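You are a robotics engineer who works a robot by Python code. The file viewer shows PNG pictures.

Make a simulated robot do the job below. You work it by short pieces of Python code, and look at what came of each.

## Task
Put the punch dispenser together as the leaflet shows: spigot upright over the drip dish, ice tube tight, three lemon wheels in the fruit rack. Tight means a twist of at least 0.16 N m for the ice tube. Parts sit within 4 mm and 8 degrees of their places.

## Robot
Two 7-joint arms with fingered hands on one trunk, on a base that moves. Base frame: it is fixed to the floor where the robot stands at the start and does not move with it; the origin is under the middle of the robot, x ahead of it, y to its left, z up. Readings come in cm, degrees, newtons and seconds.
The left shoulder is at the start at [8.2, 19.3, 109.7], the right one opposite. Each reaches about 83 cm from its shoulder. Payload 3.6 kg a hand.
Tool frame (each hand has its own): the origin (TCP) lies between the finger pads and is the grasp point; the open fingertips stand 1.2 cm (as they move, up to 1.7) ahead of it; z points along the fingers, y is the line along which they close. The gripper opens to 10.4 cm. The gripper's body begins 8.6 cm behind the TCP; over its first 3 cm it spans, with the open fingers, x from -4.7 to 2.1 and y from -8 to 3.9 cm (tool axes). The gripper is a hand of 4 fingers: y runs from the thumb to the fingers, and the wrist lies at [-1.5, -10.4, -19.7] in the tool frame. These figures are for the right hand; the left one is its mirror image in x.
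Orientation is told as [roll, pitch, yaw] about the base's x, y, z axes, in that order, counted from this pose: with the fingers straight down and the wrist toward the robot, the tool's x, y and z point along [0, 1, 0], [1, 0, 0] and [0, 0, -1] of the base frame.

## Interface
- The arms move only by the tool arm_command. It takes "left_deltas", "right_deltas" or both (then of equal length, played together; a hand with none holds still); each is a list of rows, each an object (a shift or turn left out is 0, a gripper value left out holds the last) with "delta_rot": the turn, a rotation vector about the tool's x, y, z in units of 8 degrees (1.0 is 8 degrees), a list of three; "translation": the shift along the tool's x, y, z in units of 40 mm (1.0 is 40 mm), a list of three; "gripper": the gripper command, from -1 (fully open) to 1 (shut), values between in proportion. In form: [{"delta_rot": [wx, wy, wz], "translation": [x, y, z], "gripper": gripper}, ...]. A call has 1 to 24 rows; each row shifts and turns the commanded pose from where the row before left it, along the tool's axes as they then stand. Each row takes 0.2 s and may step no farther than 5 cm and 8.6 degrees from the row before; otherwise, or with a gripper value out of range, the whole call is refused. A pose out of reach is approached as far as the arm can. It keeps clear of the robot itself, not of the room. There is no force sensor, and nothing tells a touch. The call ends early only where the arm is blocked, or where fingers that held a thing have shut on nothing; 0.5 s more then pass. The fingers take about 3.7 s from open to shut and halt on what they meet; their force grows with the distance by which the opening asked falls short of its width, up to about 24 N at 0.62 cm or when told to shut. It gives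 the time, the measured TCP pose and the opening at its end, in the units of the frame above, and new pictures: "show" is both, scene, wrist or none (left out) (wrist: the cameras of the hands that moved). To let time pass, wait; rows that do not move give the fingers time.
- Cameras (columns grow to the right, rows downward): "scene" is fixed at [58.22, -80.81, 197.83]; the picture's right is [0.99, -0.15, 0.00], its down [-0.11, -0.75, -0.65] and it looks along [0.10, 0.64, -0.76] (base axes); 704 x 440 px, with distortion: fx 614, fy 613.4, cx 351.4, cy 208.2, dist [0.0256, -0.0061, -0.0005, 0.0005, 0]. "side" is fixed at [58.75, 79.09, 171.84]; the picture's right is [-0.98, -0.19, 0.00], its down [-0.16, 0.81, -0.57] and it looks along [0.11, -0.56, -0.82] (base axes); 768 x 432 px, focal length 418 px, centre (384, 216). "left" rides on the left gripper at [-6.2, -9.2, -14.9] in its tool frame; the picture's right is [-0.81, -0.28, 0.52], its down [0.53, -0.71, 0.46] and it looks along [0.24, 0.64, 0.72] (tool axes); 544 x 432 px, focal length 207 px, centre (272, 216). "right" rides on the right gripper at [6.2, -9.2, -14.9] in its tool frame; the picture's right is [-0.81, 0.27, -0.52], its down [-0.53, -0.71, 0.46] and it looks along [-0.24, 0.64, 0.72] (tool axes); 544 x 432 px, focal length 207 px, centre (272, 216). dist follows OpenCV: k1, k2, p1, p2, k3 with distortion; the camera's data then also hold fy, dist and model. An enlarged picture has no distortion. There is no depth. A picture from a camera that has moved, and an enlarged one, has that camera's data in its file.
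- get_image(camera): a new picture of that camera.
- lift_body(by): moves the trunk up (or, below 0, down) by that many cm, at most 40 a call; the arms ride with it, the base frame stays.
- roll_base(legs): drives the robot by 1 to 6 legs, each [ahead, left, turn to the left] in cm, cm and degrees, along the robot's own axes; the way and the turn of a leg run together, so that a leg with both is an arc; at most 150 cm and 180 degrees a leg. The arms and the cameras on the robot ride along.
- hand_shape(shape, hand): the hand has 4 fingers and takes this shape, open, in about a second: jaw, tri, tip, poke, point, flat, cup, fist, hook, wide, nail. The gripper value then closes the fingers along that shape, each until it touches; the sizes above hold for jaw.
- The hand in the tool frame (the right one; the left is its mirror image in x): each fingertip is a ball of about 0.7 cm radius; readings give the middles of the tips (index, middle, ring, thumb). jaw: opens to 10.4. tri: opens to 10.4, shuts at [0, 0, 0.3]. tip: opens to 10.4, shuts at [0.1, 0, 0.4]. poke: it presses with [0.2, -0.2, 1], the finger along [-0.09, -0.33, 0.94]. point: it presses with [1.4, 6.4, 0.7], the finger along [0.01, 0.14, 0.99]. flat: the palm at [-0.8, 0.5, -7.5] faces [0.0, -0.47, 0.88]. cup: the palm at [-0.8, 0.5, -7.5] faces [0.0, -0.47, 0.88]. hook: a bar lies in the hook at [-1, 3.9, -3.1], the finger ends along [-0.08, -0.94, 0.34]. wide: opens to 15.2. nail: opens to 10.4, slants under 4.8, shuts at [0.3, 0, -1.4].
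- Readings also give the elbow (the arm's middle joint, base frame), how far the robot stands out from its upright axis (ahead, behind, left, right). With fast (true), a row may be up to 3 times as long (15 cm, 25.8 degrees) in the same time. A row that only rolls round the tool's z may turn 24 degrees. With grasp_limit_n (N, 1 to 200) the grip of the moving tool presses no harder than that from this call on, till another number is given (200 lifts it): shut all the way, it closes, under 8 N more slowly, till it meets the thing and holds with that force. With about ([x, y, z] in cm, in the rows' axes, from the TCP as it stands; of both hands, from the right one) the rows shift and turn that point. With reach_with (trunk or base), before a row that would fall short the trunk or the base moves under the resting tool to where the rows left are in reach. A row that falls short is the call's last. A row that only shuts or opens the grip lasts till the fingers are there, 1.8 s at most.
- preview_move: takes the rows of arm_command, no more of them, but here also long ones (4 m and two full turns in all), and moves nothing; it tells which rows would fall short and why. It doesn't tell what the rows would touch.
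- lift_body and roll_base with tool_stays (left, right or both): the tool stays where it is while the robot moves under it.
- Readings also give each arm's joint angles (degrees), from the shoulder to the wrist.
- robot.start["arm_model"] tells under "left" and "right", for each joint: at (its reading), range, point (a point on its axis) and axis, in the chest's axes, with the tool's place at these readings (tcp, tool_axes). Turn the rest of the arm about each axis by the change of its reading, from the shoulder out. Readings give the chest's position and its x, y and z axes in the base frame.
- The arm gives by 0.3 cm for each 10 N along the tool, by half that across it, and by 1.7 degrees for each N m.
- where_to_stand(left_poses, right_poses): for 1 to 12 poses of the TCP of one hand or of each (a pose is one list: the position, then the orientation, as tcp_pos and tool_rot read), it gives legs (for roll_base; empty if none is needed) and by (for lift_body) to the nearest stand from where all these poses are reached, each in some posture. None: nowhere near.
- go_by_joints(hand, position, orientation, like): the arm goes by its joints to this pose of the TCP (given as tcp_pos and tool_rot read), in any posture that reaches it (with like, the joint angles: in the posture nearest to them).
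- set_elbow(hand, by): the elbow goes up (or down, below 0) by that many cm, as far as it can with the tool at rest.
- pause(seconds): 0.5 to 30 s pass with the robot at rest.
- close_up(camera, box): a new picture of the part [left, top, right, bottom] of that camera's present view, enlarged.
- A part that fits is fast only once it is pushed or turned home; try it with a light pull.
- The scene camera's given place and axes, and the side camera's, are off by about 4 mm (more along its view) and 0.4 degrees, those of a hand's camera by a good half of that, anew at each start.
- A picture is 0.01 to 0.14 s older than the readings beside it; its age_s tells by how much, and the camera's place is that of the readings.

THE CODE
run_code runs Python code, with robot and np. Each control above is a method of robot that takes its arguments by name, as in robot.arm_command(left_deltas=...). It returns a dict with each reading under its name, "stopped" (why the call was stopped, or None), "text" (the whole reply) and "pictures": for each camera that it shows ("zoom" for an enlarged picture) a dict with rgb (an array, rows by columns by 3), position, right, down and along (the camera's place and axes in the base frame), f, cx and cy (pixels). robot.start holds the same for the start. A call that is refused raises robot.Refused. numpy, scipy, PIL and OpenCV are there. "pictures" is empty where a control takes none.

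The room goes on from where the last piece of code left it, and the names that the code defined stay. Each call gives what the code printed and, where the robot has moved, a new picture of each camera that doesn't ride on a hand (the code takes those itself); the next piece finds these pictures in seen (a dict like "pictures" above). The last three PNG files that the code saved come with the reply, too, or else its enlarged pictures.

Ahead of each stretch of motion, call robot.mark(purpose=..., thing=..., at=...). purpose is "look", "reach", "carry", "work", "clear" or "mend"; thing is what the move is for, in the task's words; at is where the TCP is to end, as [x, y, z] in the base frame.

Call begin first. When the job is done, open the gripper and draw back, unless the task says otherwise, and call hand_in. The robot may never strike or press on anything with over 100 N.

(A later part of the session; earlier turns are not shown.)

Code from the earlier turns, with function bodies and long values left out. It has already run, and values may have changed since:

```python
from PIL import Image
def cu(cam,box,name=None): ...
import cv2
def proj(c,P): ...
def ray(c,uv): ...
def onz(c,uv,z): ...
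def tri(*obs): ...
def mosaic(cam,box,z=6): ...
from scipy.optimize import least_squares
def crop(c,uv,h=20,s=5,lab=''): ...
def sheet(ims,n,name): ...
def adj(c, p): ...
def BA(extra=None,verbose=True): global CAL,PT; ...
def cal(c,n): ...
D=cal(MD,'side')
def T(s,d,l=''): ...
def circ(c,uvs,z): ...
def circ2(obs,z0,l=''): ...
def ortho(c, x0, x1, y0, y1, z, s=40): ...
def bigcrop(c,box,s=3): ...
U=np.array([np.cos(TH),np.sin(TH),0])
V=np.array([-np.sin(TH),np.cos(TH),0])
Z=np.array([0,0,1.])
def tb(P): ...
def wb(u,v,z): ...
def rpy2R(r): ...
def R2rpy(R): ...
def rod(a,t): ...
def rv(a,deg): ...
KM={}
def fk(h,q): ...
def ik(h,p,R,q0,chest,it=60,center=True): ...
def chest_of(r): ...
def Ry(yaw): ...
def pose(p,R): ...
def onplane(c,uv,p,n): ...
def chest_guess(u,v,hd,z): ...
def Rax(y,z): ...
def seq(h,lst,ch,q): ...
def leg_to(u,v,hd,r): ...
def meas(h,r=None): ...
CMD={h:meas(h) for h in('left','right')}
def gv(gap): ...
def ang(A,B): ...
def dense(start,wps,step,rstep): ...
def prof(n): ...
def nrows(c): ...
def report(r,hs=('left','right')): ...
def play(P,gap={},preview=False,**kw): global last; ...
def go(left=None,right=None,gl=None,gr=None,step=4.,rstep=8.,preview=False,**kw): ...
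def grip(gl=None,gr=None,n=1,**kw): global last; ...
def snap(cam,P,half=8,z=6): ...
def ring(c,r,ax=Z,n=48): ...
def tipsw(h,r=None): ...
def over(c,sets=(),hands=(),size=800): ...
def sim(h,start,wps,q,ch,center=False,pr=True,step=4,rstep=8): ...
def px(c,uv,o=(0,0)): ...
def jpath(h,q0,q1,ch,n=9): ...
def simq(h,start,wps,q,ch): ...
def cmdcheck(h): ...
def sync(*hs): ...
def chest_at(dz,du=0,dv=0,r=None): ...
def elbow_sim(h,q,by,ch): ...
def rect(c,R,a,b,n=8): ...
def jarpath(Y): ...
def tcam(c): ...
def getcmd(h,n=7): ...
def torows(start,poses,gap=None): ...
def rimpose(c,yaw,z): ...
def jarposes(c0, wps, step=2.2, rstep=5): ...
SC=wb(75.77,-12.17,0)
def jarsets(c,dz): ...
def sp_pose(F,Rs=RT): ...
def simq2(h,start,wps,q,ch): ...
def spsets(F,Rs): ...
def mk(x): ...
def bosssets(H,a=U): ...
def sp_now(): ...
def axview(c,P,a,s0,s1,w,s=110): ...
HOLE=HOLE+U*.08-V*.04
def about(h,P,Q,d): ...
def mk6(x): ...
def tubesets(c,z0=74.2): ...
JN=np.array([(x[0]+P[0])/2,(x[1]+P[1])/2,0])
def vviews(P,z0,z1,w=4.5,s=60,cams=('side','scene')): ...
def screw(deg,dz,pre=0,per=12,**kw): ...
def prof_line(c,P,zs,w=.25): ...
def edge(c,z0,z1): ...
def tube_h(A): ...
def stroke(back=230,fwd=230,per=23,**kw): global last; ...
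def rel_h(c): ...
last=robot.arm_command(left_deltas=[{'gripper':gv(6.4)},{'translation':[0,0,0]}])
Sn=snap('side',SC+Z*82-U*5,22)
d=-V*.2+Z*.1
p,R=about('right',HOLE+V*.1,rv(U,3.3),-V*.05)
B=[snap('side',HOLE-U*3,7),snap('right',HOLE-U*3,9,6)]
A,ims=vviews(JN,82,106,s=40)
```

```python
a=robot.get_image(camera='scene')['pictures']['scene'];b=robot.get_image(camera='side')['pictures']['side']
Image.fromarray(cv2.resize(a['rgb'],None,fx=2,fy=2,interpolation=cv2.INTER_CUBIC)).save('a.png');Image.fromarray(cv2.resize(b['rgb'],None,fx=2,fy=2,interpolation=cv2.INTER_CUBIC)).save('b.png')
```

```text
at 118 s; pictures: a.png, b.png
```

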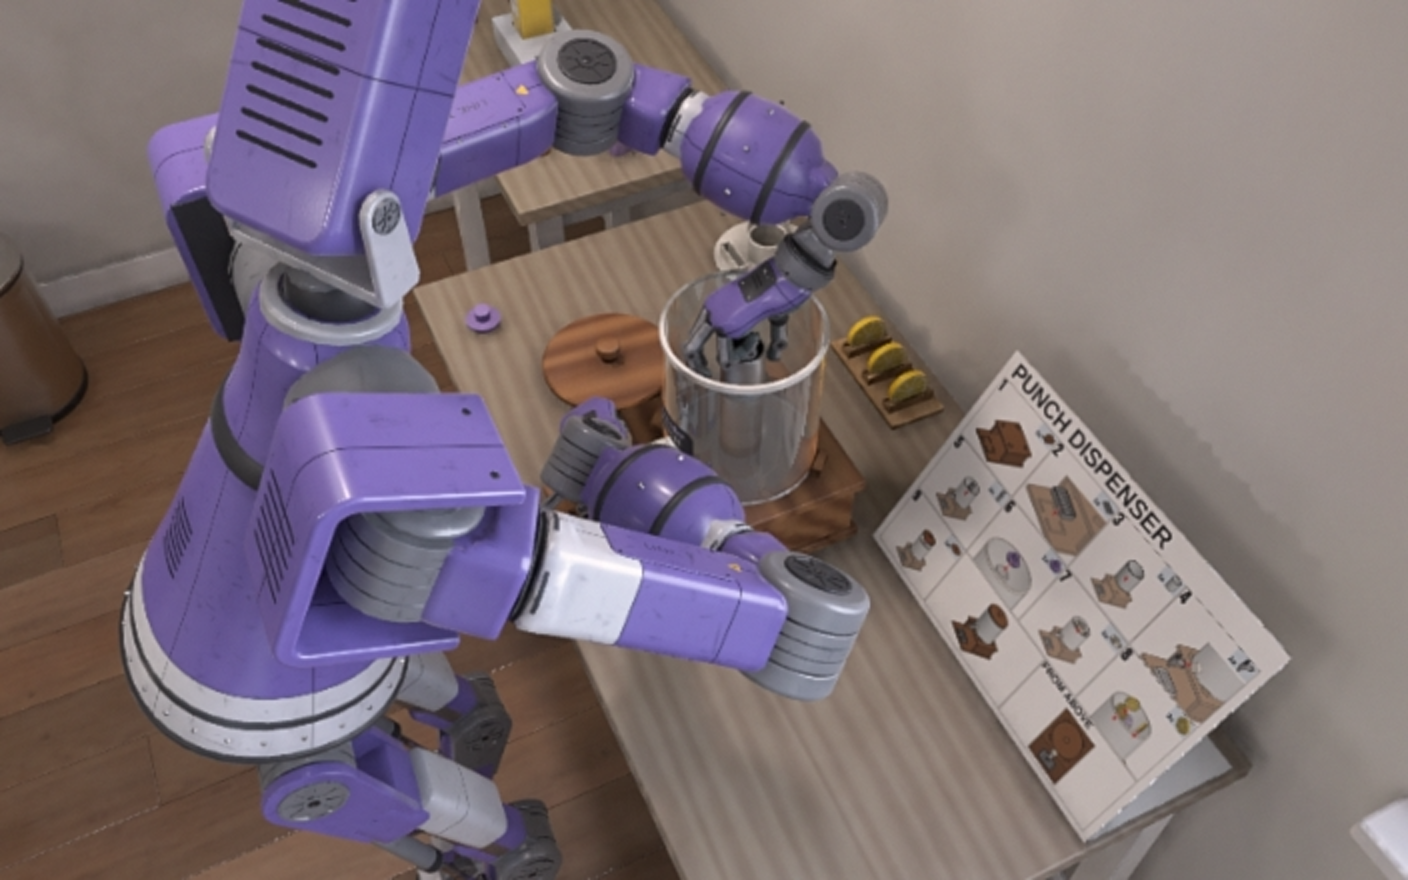

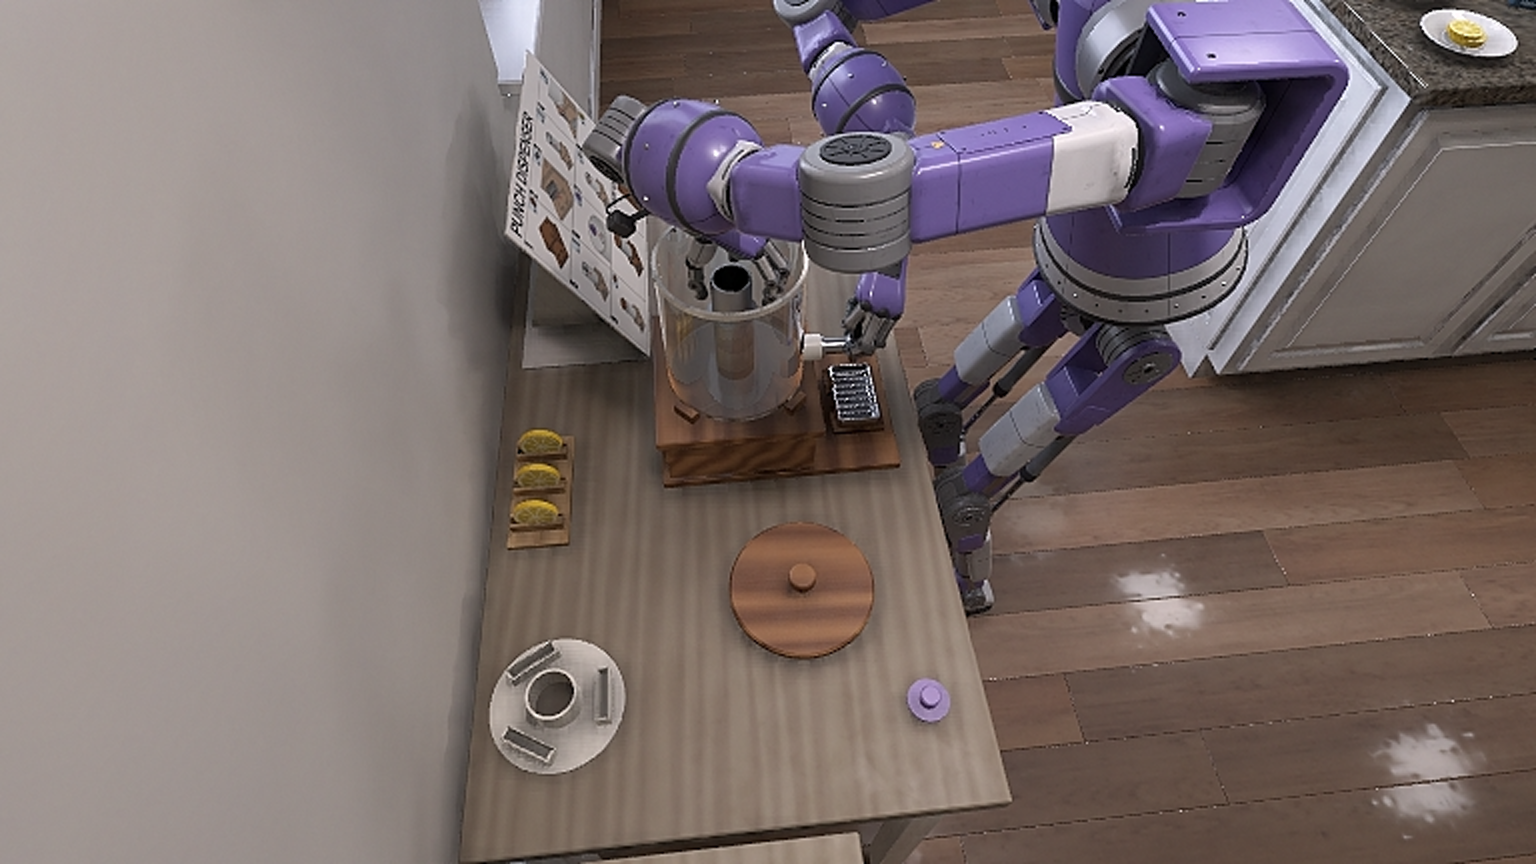

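View /workdir/runs/start0/leafr.png

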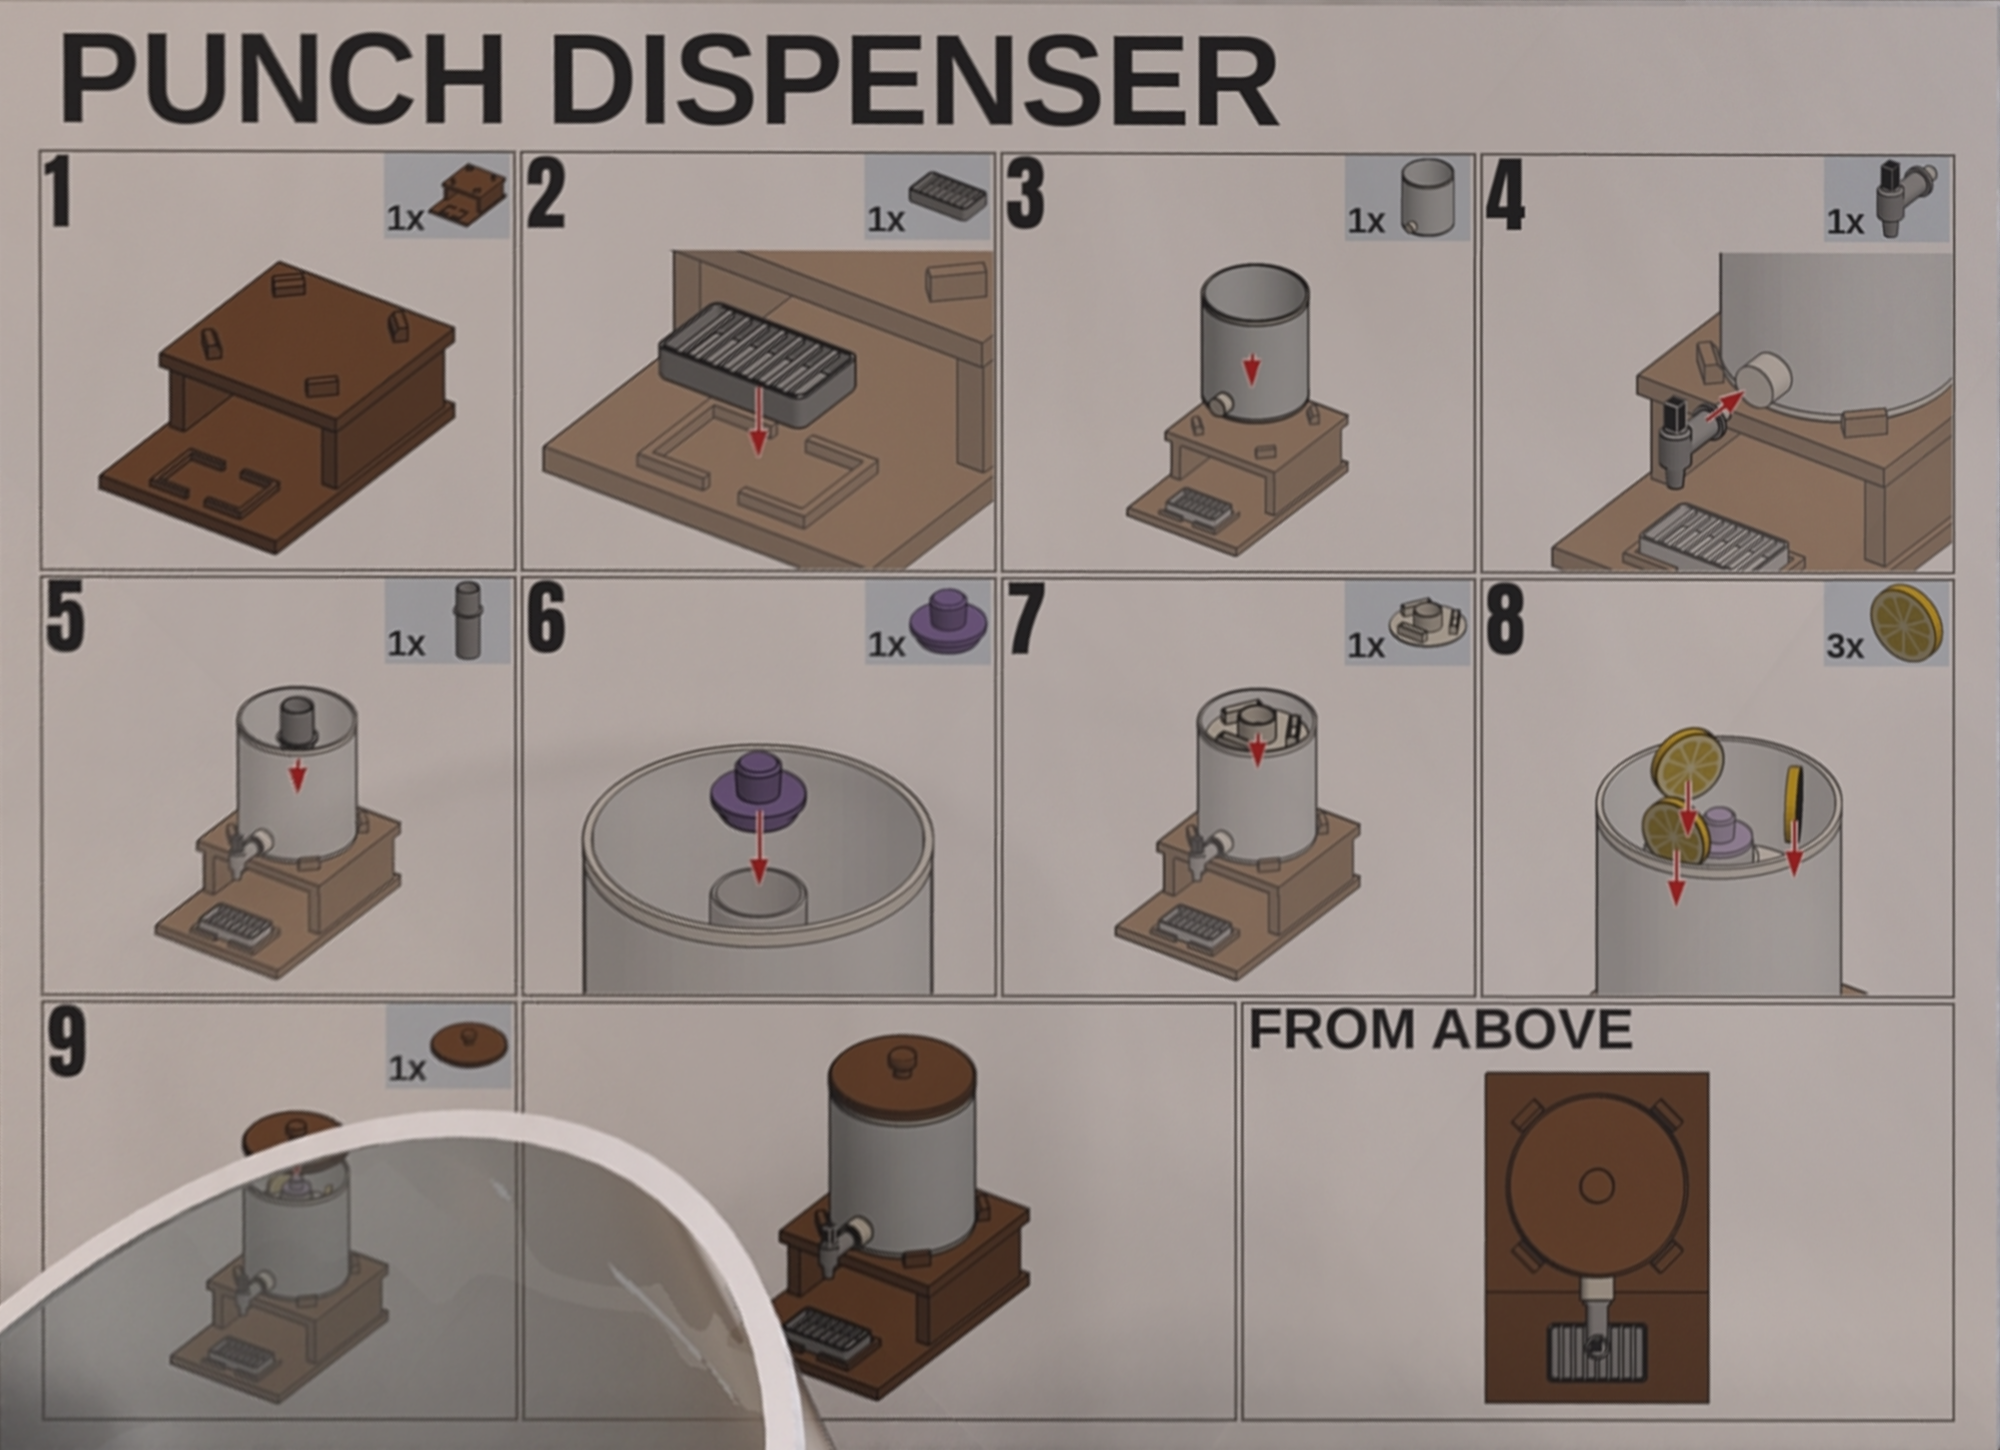

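```python
report(last)
J0=wb(76.08,-12.2,0)
A=[snap('side',J0+Z*95,16),snap('scene',J0+Z*95,16)]
ims=[over(c,[ring(J0+Z*105,9.03),ring(J0+Z*105,8.55),ring(J0+Z*101.63,2.45,n=30)],size=900) for c in A]
sheet(ims,2,'a.png')
c=snap('side',wb(62,-12.2,88.4),6);r_=robot.get_image(camera='right')['pictures']['right'];r_['cam']='right'
uv=proj(r_,wb(62,-12.2,89));z=robot.close_up(camera='right',box=[float(uv[0]-100),float(uv[1]-80),float(uv[0]+100),float(uv[1]+80)])['pictures']['zoom']
sheet([over(c,size=900),over(z,size=900)],2,'b.png')
```

```text
t 118.3 stopped None chest [37.93, -10.2, 127.4]
left pos [75.92 10.37 99.64] tb [ 75.68 -12.02  99.64] rot [0.8, -0.6, -173.1] gap 6.43 err [0.01 0.03 0.04] [-0.18  0.34  0.1 ]
   q [107.3, 16.9, -106.3, 68.3, 121.2, -103.8, -139.8] elb [ 65.93   4.93 126.46] tips [[-0.89, 3.95, 0.44], [0.92, 3.92, 0.43], [2.5, -0.58, -5.67], [-0.02, -4.06, 0.25]]
right pos [61.47  5.67 89.06] tb [ 60.49 -12.34  89.06] rot [-25.3, -3.3, 106.9] gap 1.8 err [ 0.22  0.24 -0.04] [ 0.09 -0.29  0.08]
   q [81.0, 25.5, -111.3, 128.5, 9.4, -54.5, 29.1] elb [ 60.67 -51.28 113.09] tips [[1.0, 1.84, 0.37], [-0.83, 1.45, 0.32], [-2.46, -0.41, -6.59], [-0.01, -1.32, 0.15]]
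["right joints allow a turn about the tool's z of: [120.0, -60.0]"]
at 118 s; pictures: a.png, b.png
```

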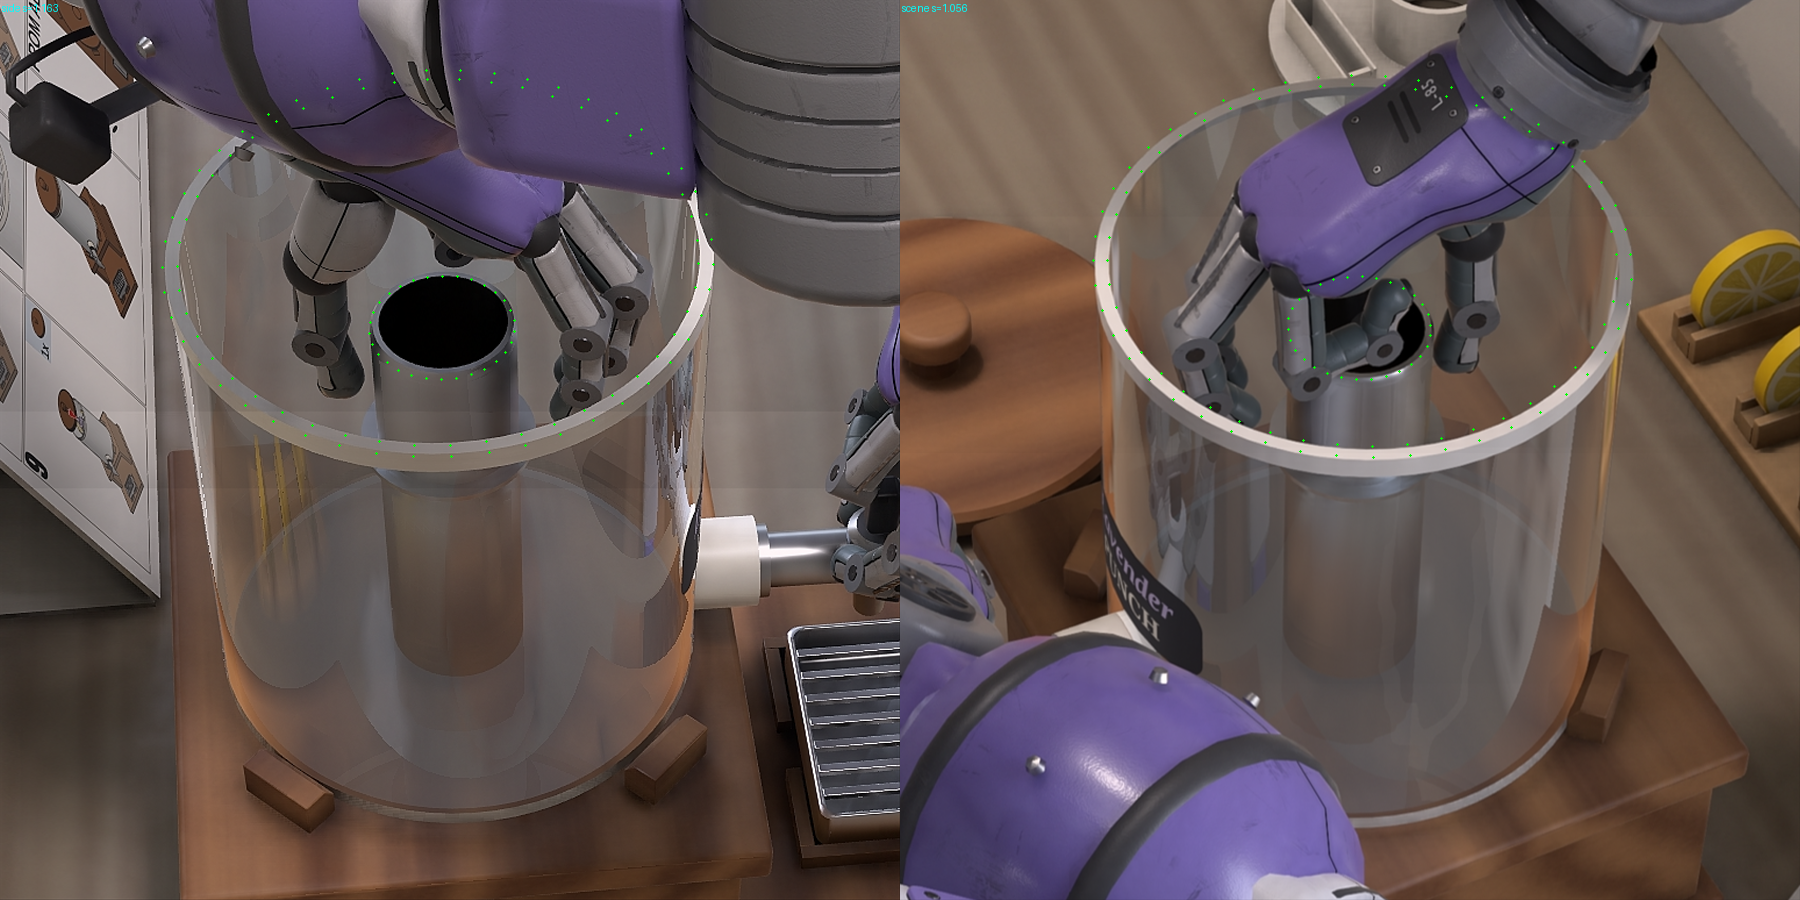

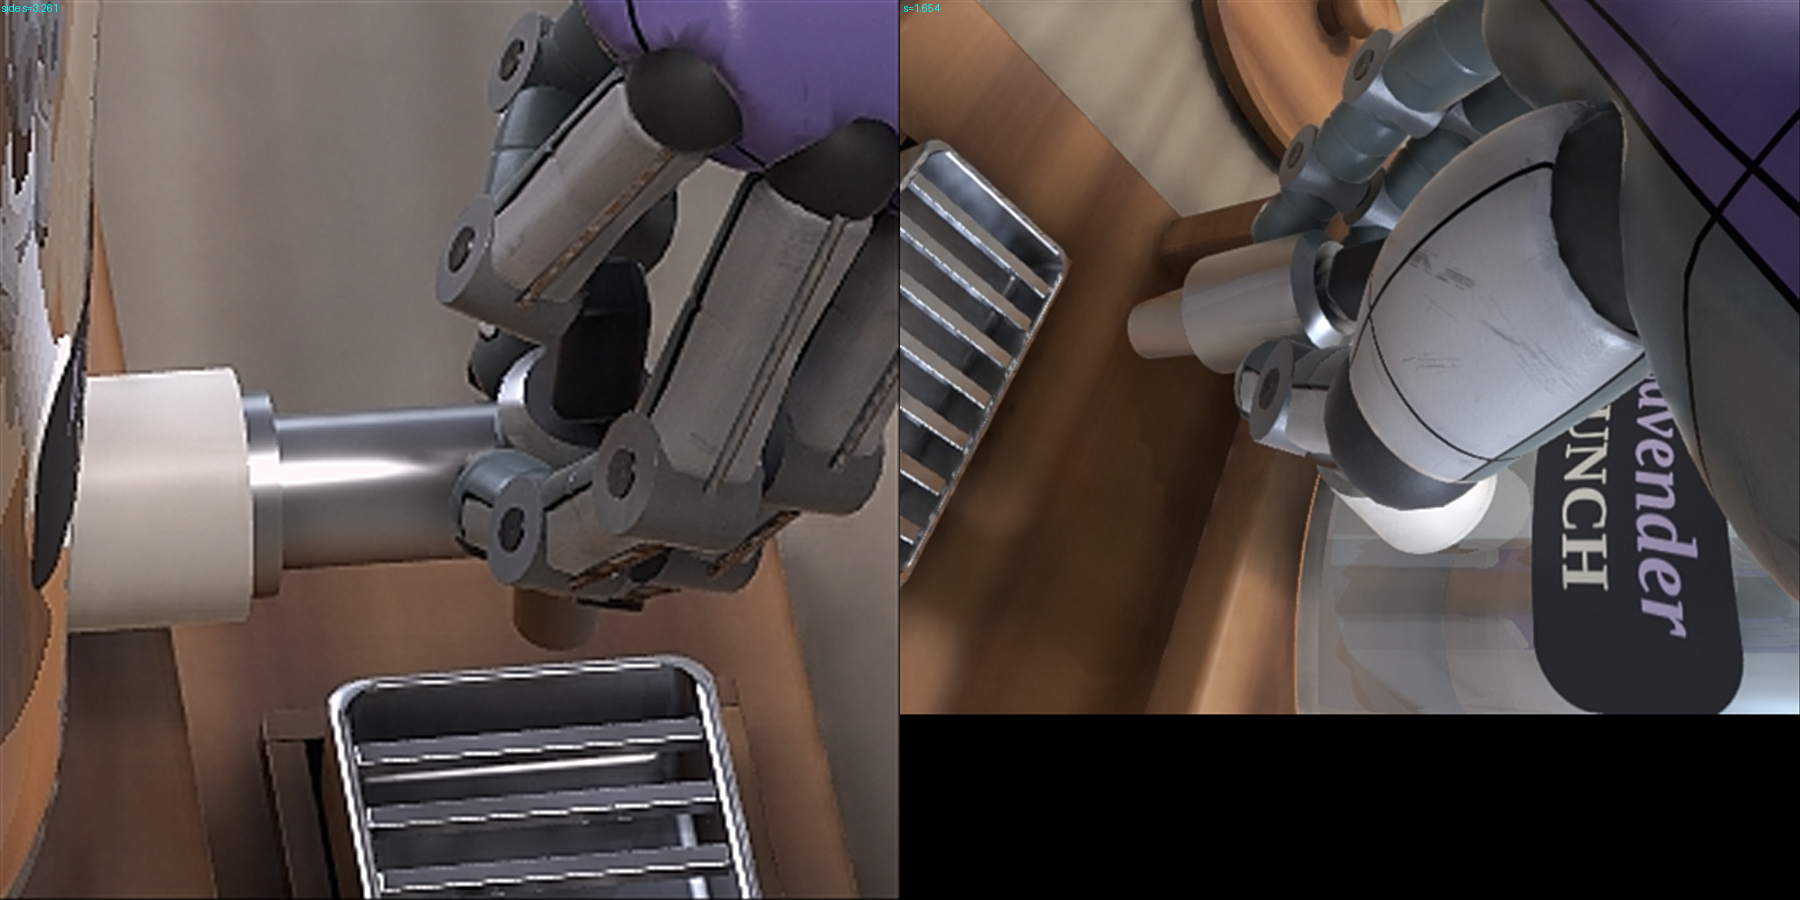

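```python
print(KM['left']['rg'].tolist())
t,Rt,P,A_=fk('left',np.zeros(7));print(P,t)
L0=wb(104,-3,77)
LA=[snap('side',L0,11),snap('scene',L0,11)]
sheet([over(c,size=950) for c in LA],2,'a.png')
RK=np.array([88.25,54.75,0]);CP=np.array([46.0,46.42,0])
RA=[snap('side',RK+Z*76,9.5),snap('scene',RK+Z*76,9.5)]
sheet([over(c,[ring(RK+Z*78.06,2.89),ring(RK+Z*74.46,7.79)],size=950) for c in RA],2,'b.png')
CA=[snap('side',CP+Z*75.5,4),snap('scene',CP+Z*75.5,4)]
sheet([over(c,[ring(CP+Z*76.8,1.1,n=20),ring(CP+Z*75.04,2.47,n=30)],size=800) for c in CA],2,'c.png')
```

```text
[[-66.0, 170.0], [-23.0, 147.0], [-147.0, 147.0], [2.0, 144.0], [-164.0, 164.0], [-115.0, 115.0], [-172.0, 172.0]]
[[  2.    12.46   0.  ]
 [  2.    19.26   0.  ]
 [  2.    19.26  -9.36]
 [  4.91  19.27 -31.2 ]
 [  1.99  19.27 -40.41]
 [  1.99  19.27 -60.  ]
 [  1.99  19.27 -65.51]] [ -1.54  17.78 -82.04]
at 118 s; pictures: a.png, b.png, c.png
```

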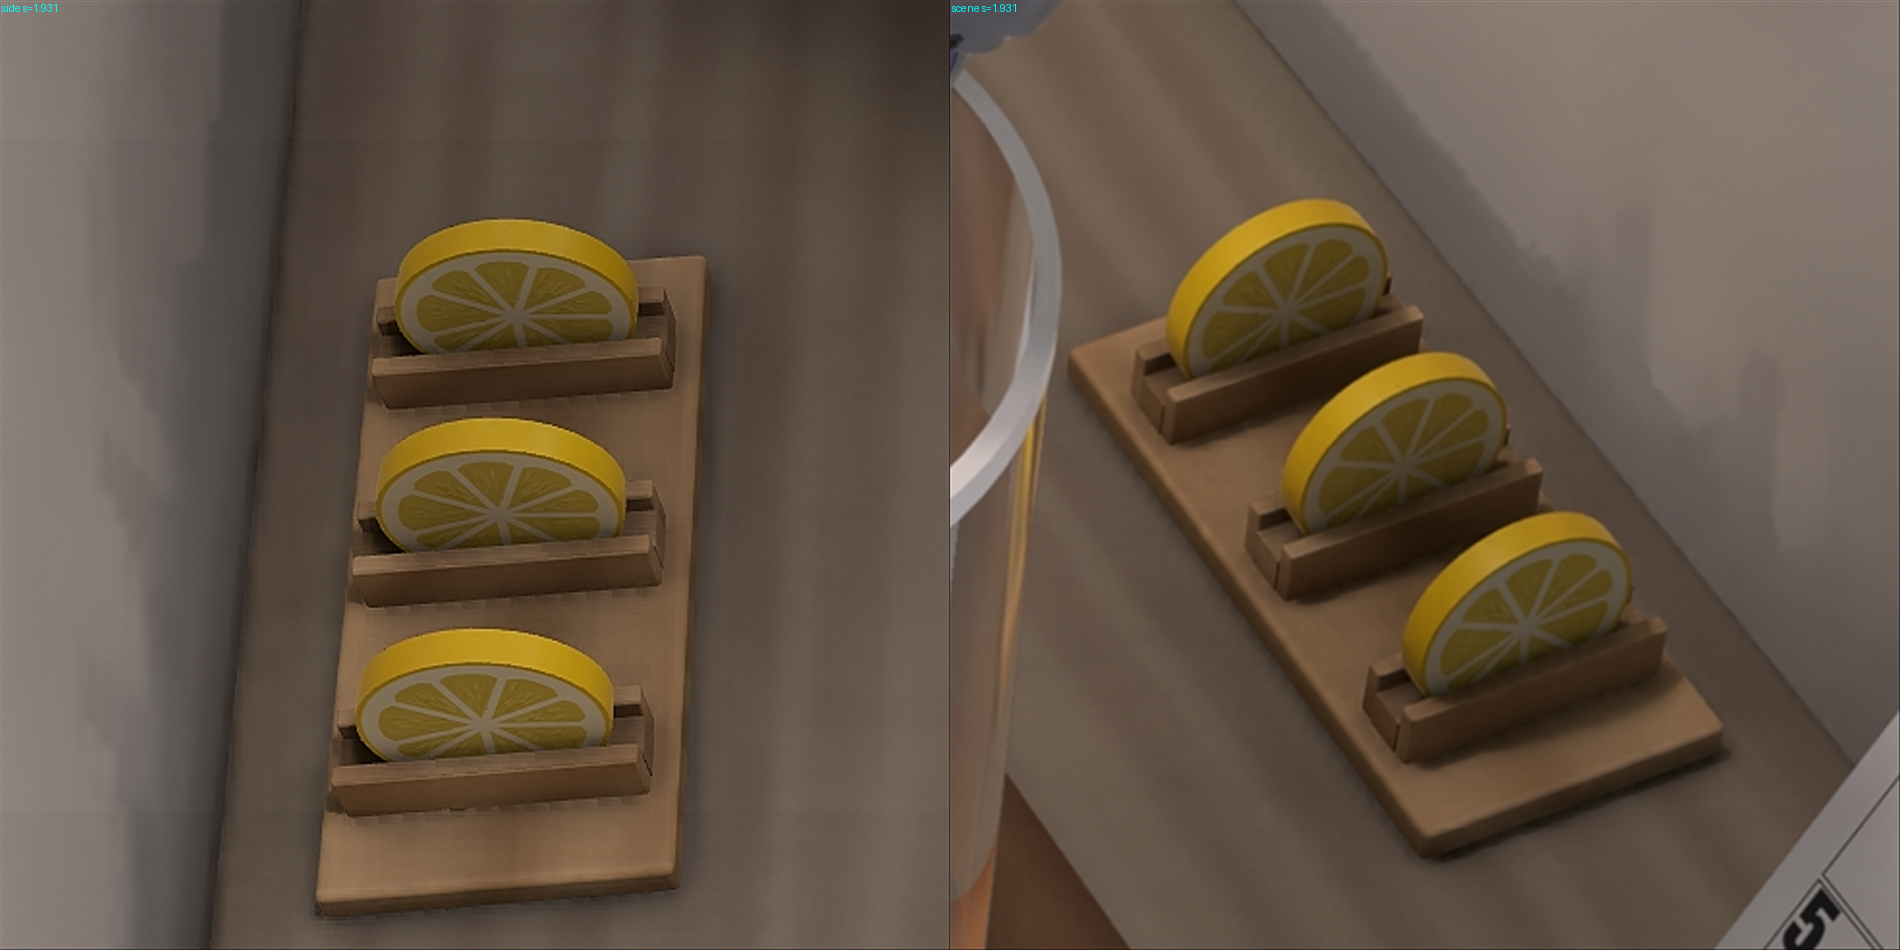

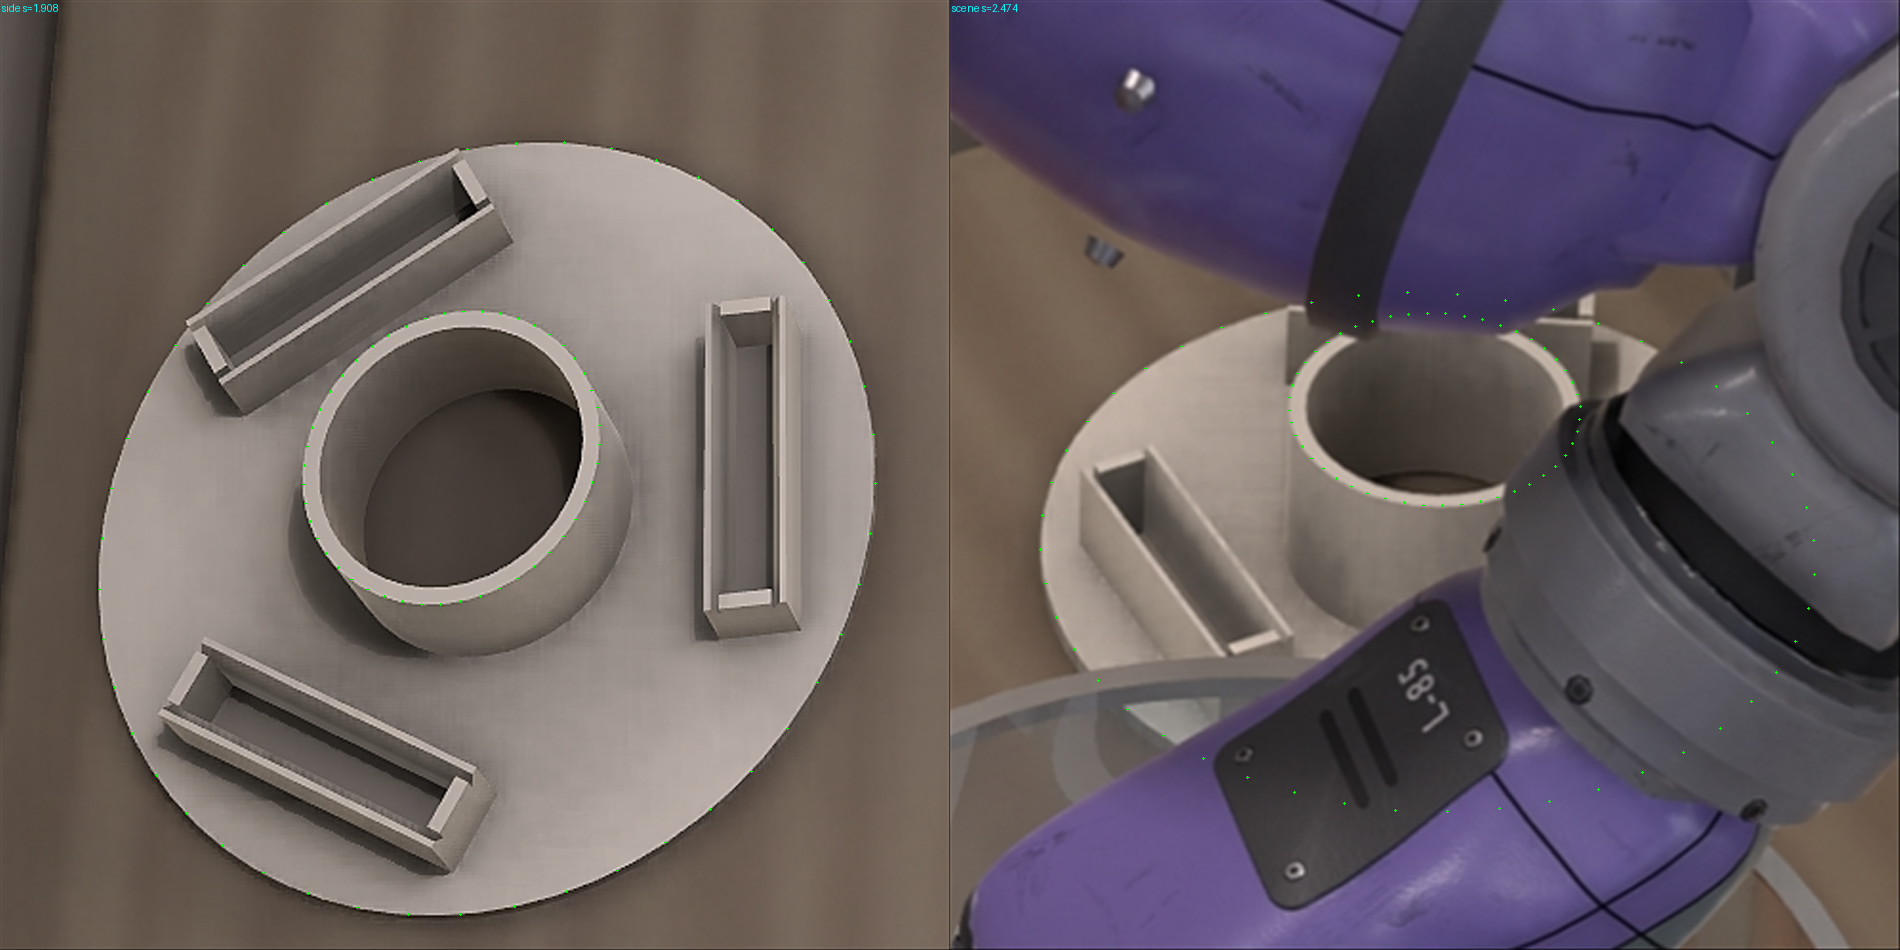

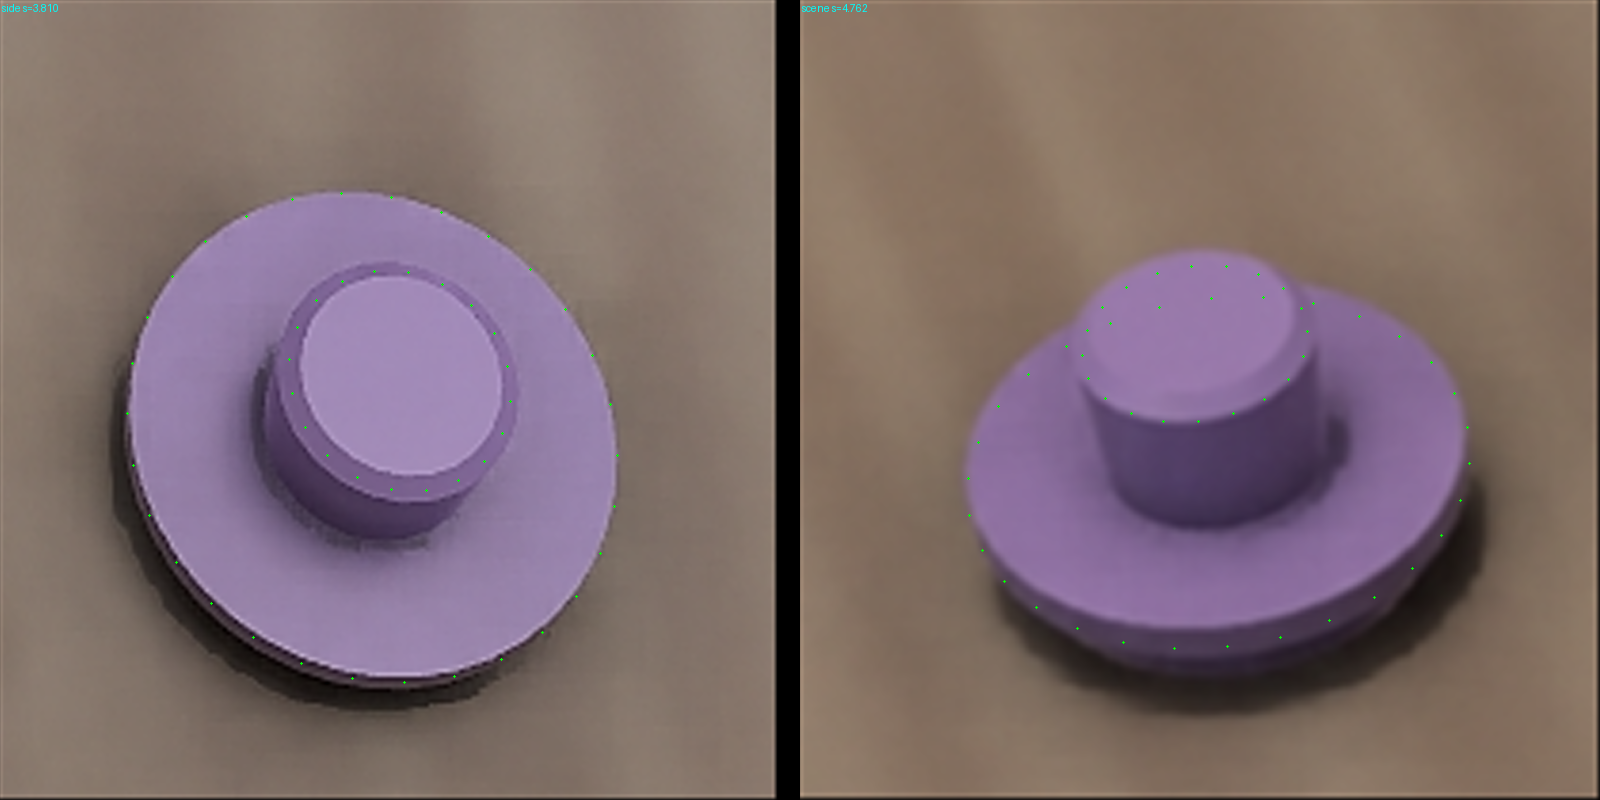

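```python
o=(800,0)
cd=circ2([(CA[0],px(CA[0],[(345,191),(128,400),(405,677),(616,460),(190,256),(530,270),(560,610),(205,597)])),(CA[1],px(CA[1],[(966,475),(1466,425),(1190,628),(1040,585),(1380,565),(1400,318),(1020,365)],o))],75.2,'cap disc')
ck=circ2([(CA[0],px(CA[0],[(392,276),(301,365),(410,474),(502,385),(330,298),(470,310),(475,452),(330,440)])),(CA[1],px(CA[1],[(1200,250),(1292,315),(1190,390),(1088,328)],o))],77,'knob top')
print(tb([cd[0],cd[1],0]))
# lemons: near-face centres seen in side (+v face) and scene (-v face)
o=(950,0)
sp=[(486,724),(501,515),(516,316)];sc=[(1286,314),(1404,468),(1526,629)]
LEM=[]
for a,b in zip(sp,sc):
    def res(x): return np.r_[proj(LA[0],x[:3]+V*.5)-px(LA[0],a),proj(LA[1],x[:3]-V*.5)-px(LA[1],b,o)]
    s=least_squares(res,wb(104,0,77.5));LEM.append(s.x);print(tb(s.x),s.fun)
def lemsets(c,n,r=2.65,t=.5): return [ring(c+n*t,r,n,36),ring(c-n*t,r,n,36)]
sheet([over(c,sum([lemsets(l,V) for l in LEM],[]),size=950) for c in LA],2,'a.png')
r=tb(RK)
Image.fromarray(ortho(tcam(RA[0]),r[0]-8,r[0]+8,r[1]-8,r[1]+8,76.3,70)).save('b.png');print(r)
for nm,pts in dict(A=[(706,304),(786,297),(785,601),(704,609)],B=[(458,150),(187,322),(222,386),(493,207)],C=[(205,639),(160,714),(433,848),(474,769)]).items():
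    Q=tb(onz(RA[0],px(RA[0],pts),76.3))-r;m=Q.mean(0);print(nm,Q[:,:2].round(2).tolist(),m[:2],np.hypot(*m[:2]),np.degrees(np.arctan2(m[1],m[0])))
print(tri((RA[0],px(RA[0],(704,609))),(RA[1],px(RA[1],(1152,446),o))),tri((RA[0],px(RA[0],(785,601))),(RA[1],px(RA[1],(1081,469),o))))
```

```text
cap disc [46.03 46.48 75.28  2.45] 0.05
knob top [46.02 46.46 77.08  0.99] 0.03
[57.5  31.19  0.  ]
[103.3    3.19  77.82] [ 0.33  0.11  0.34 -0.14]
[103.26  -2.28  77.81] [ 0.48  0.16  0.48 -0.21]
[103.18  -7.77  77.81] [ 0.82  0.28  0.78 -0.34]
[100.31  26.91   0.  ]
A [[-4.62, -3.19], [-6.25, -3.17], [-6.26, 2.98], [-4.67, 2.98]] [-5.45 -0.1 ] 5.452623534771942 -178.96774994073468
B [[0.56, -7.01], [5.9, -3.9], [5.1, -2.49], [-0.21, -5.7]] [ 2.84 -4.78] 5.554972113922724 -59.28598340229636
C [[5.06, 2.55], [5.83, 3.91], [0.43, 6.97], [-0.29, 5.58]] [2.76 4.75] 5.4933633145174365 59.886098820049114
(array([82.86, 56.29, 76.46]), [0.01, 0.01]) (array([81.35, 55.83, 76.44]), [0.01, 0.01])
at 118 s; pictures: a.png, b.png
```

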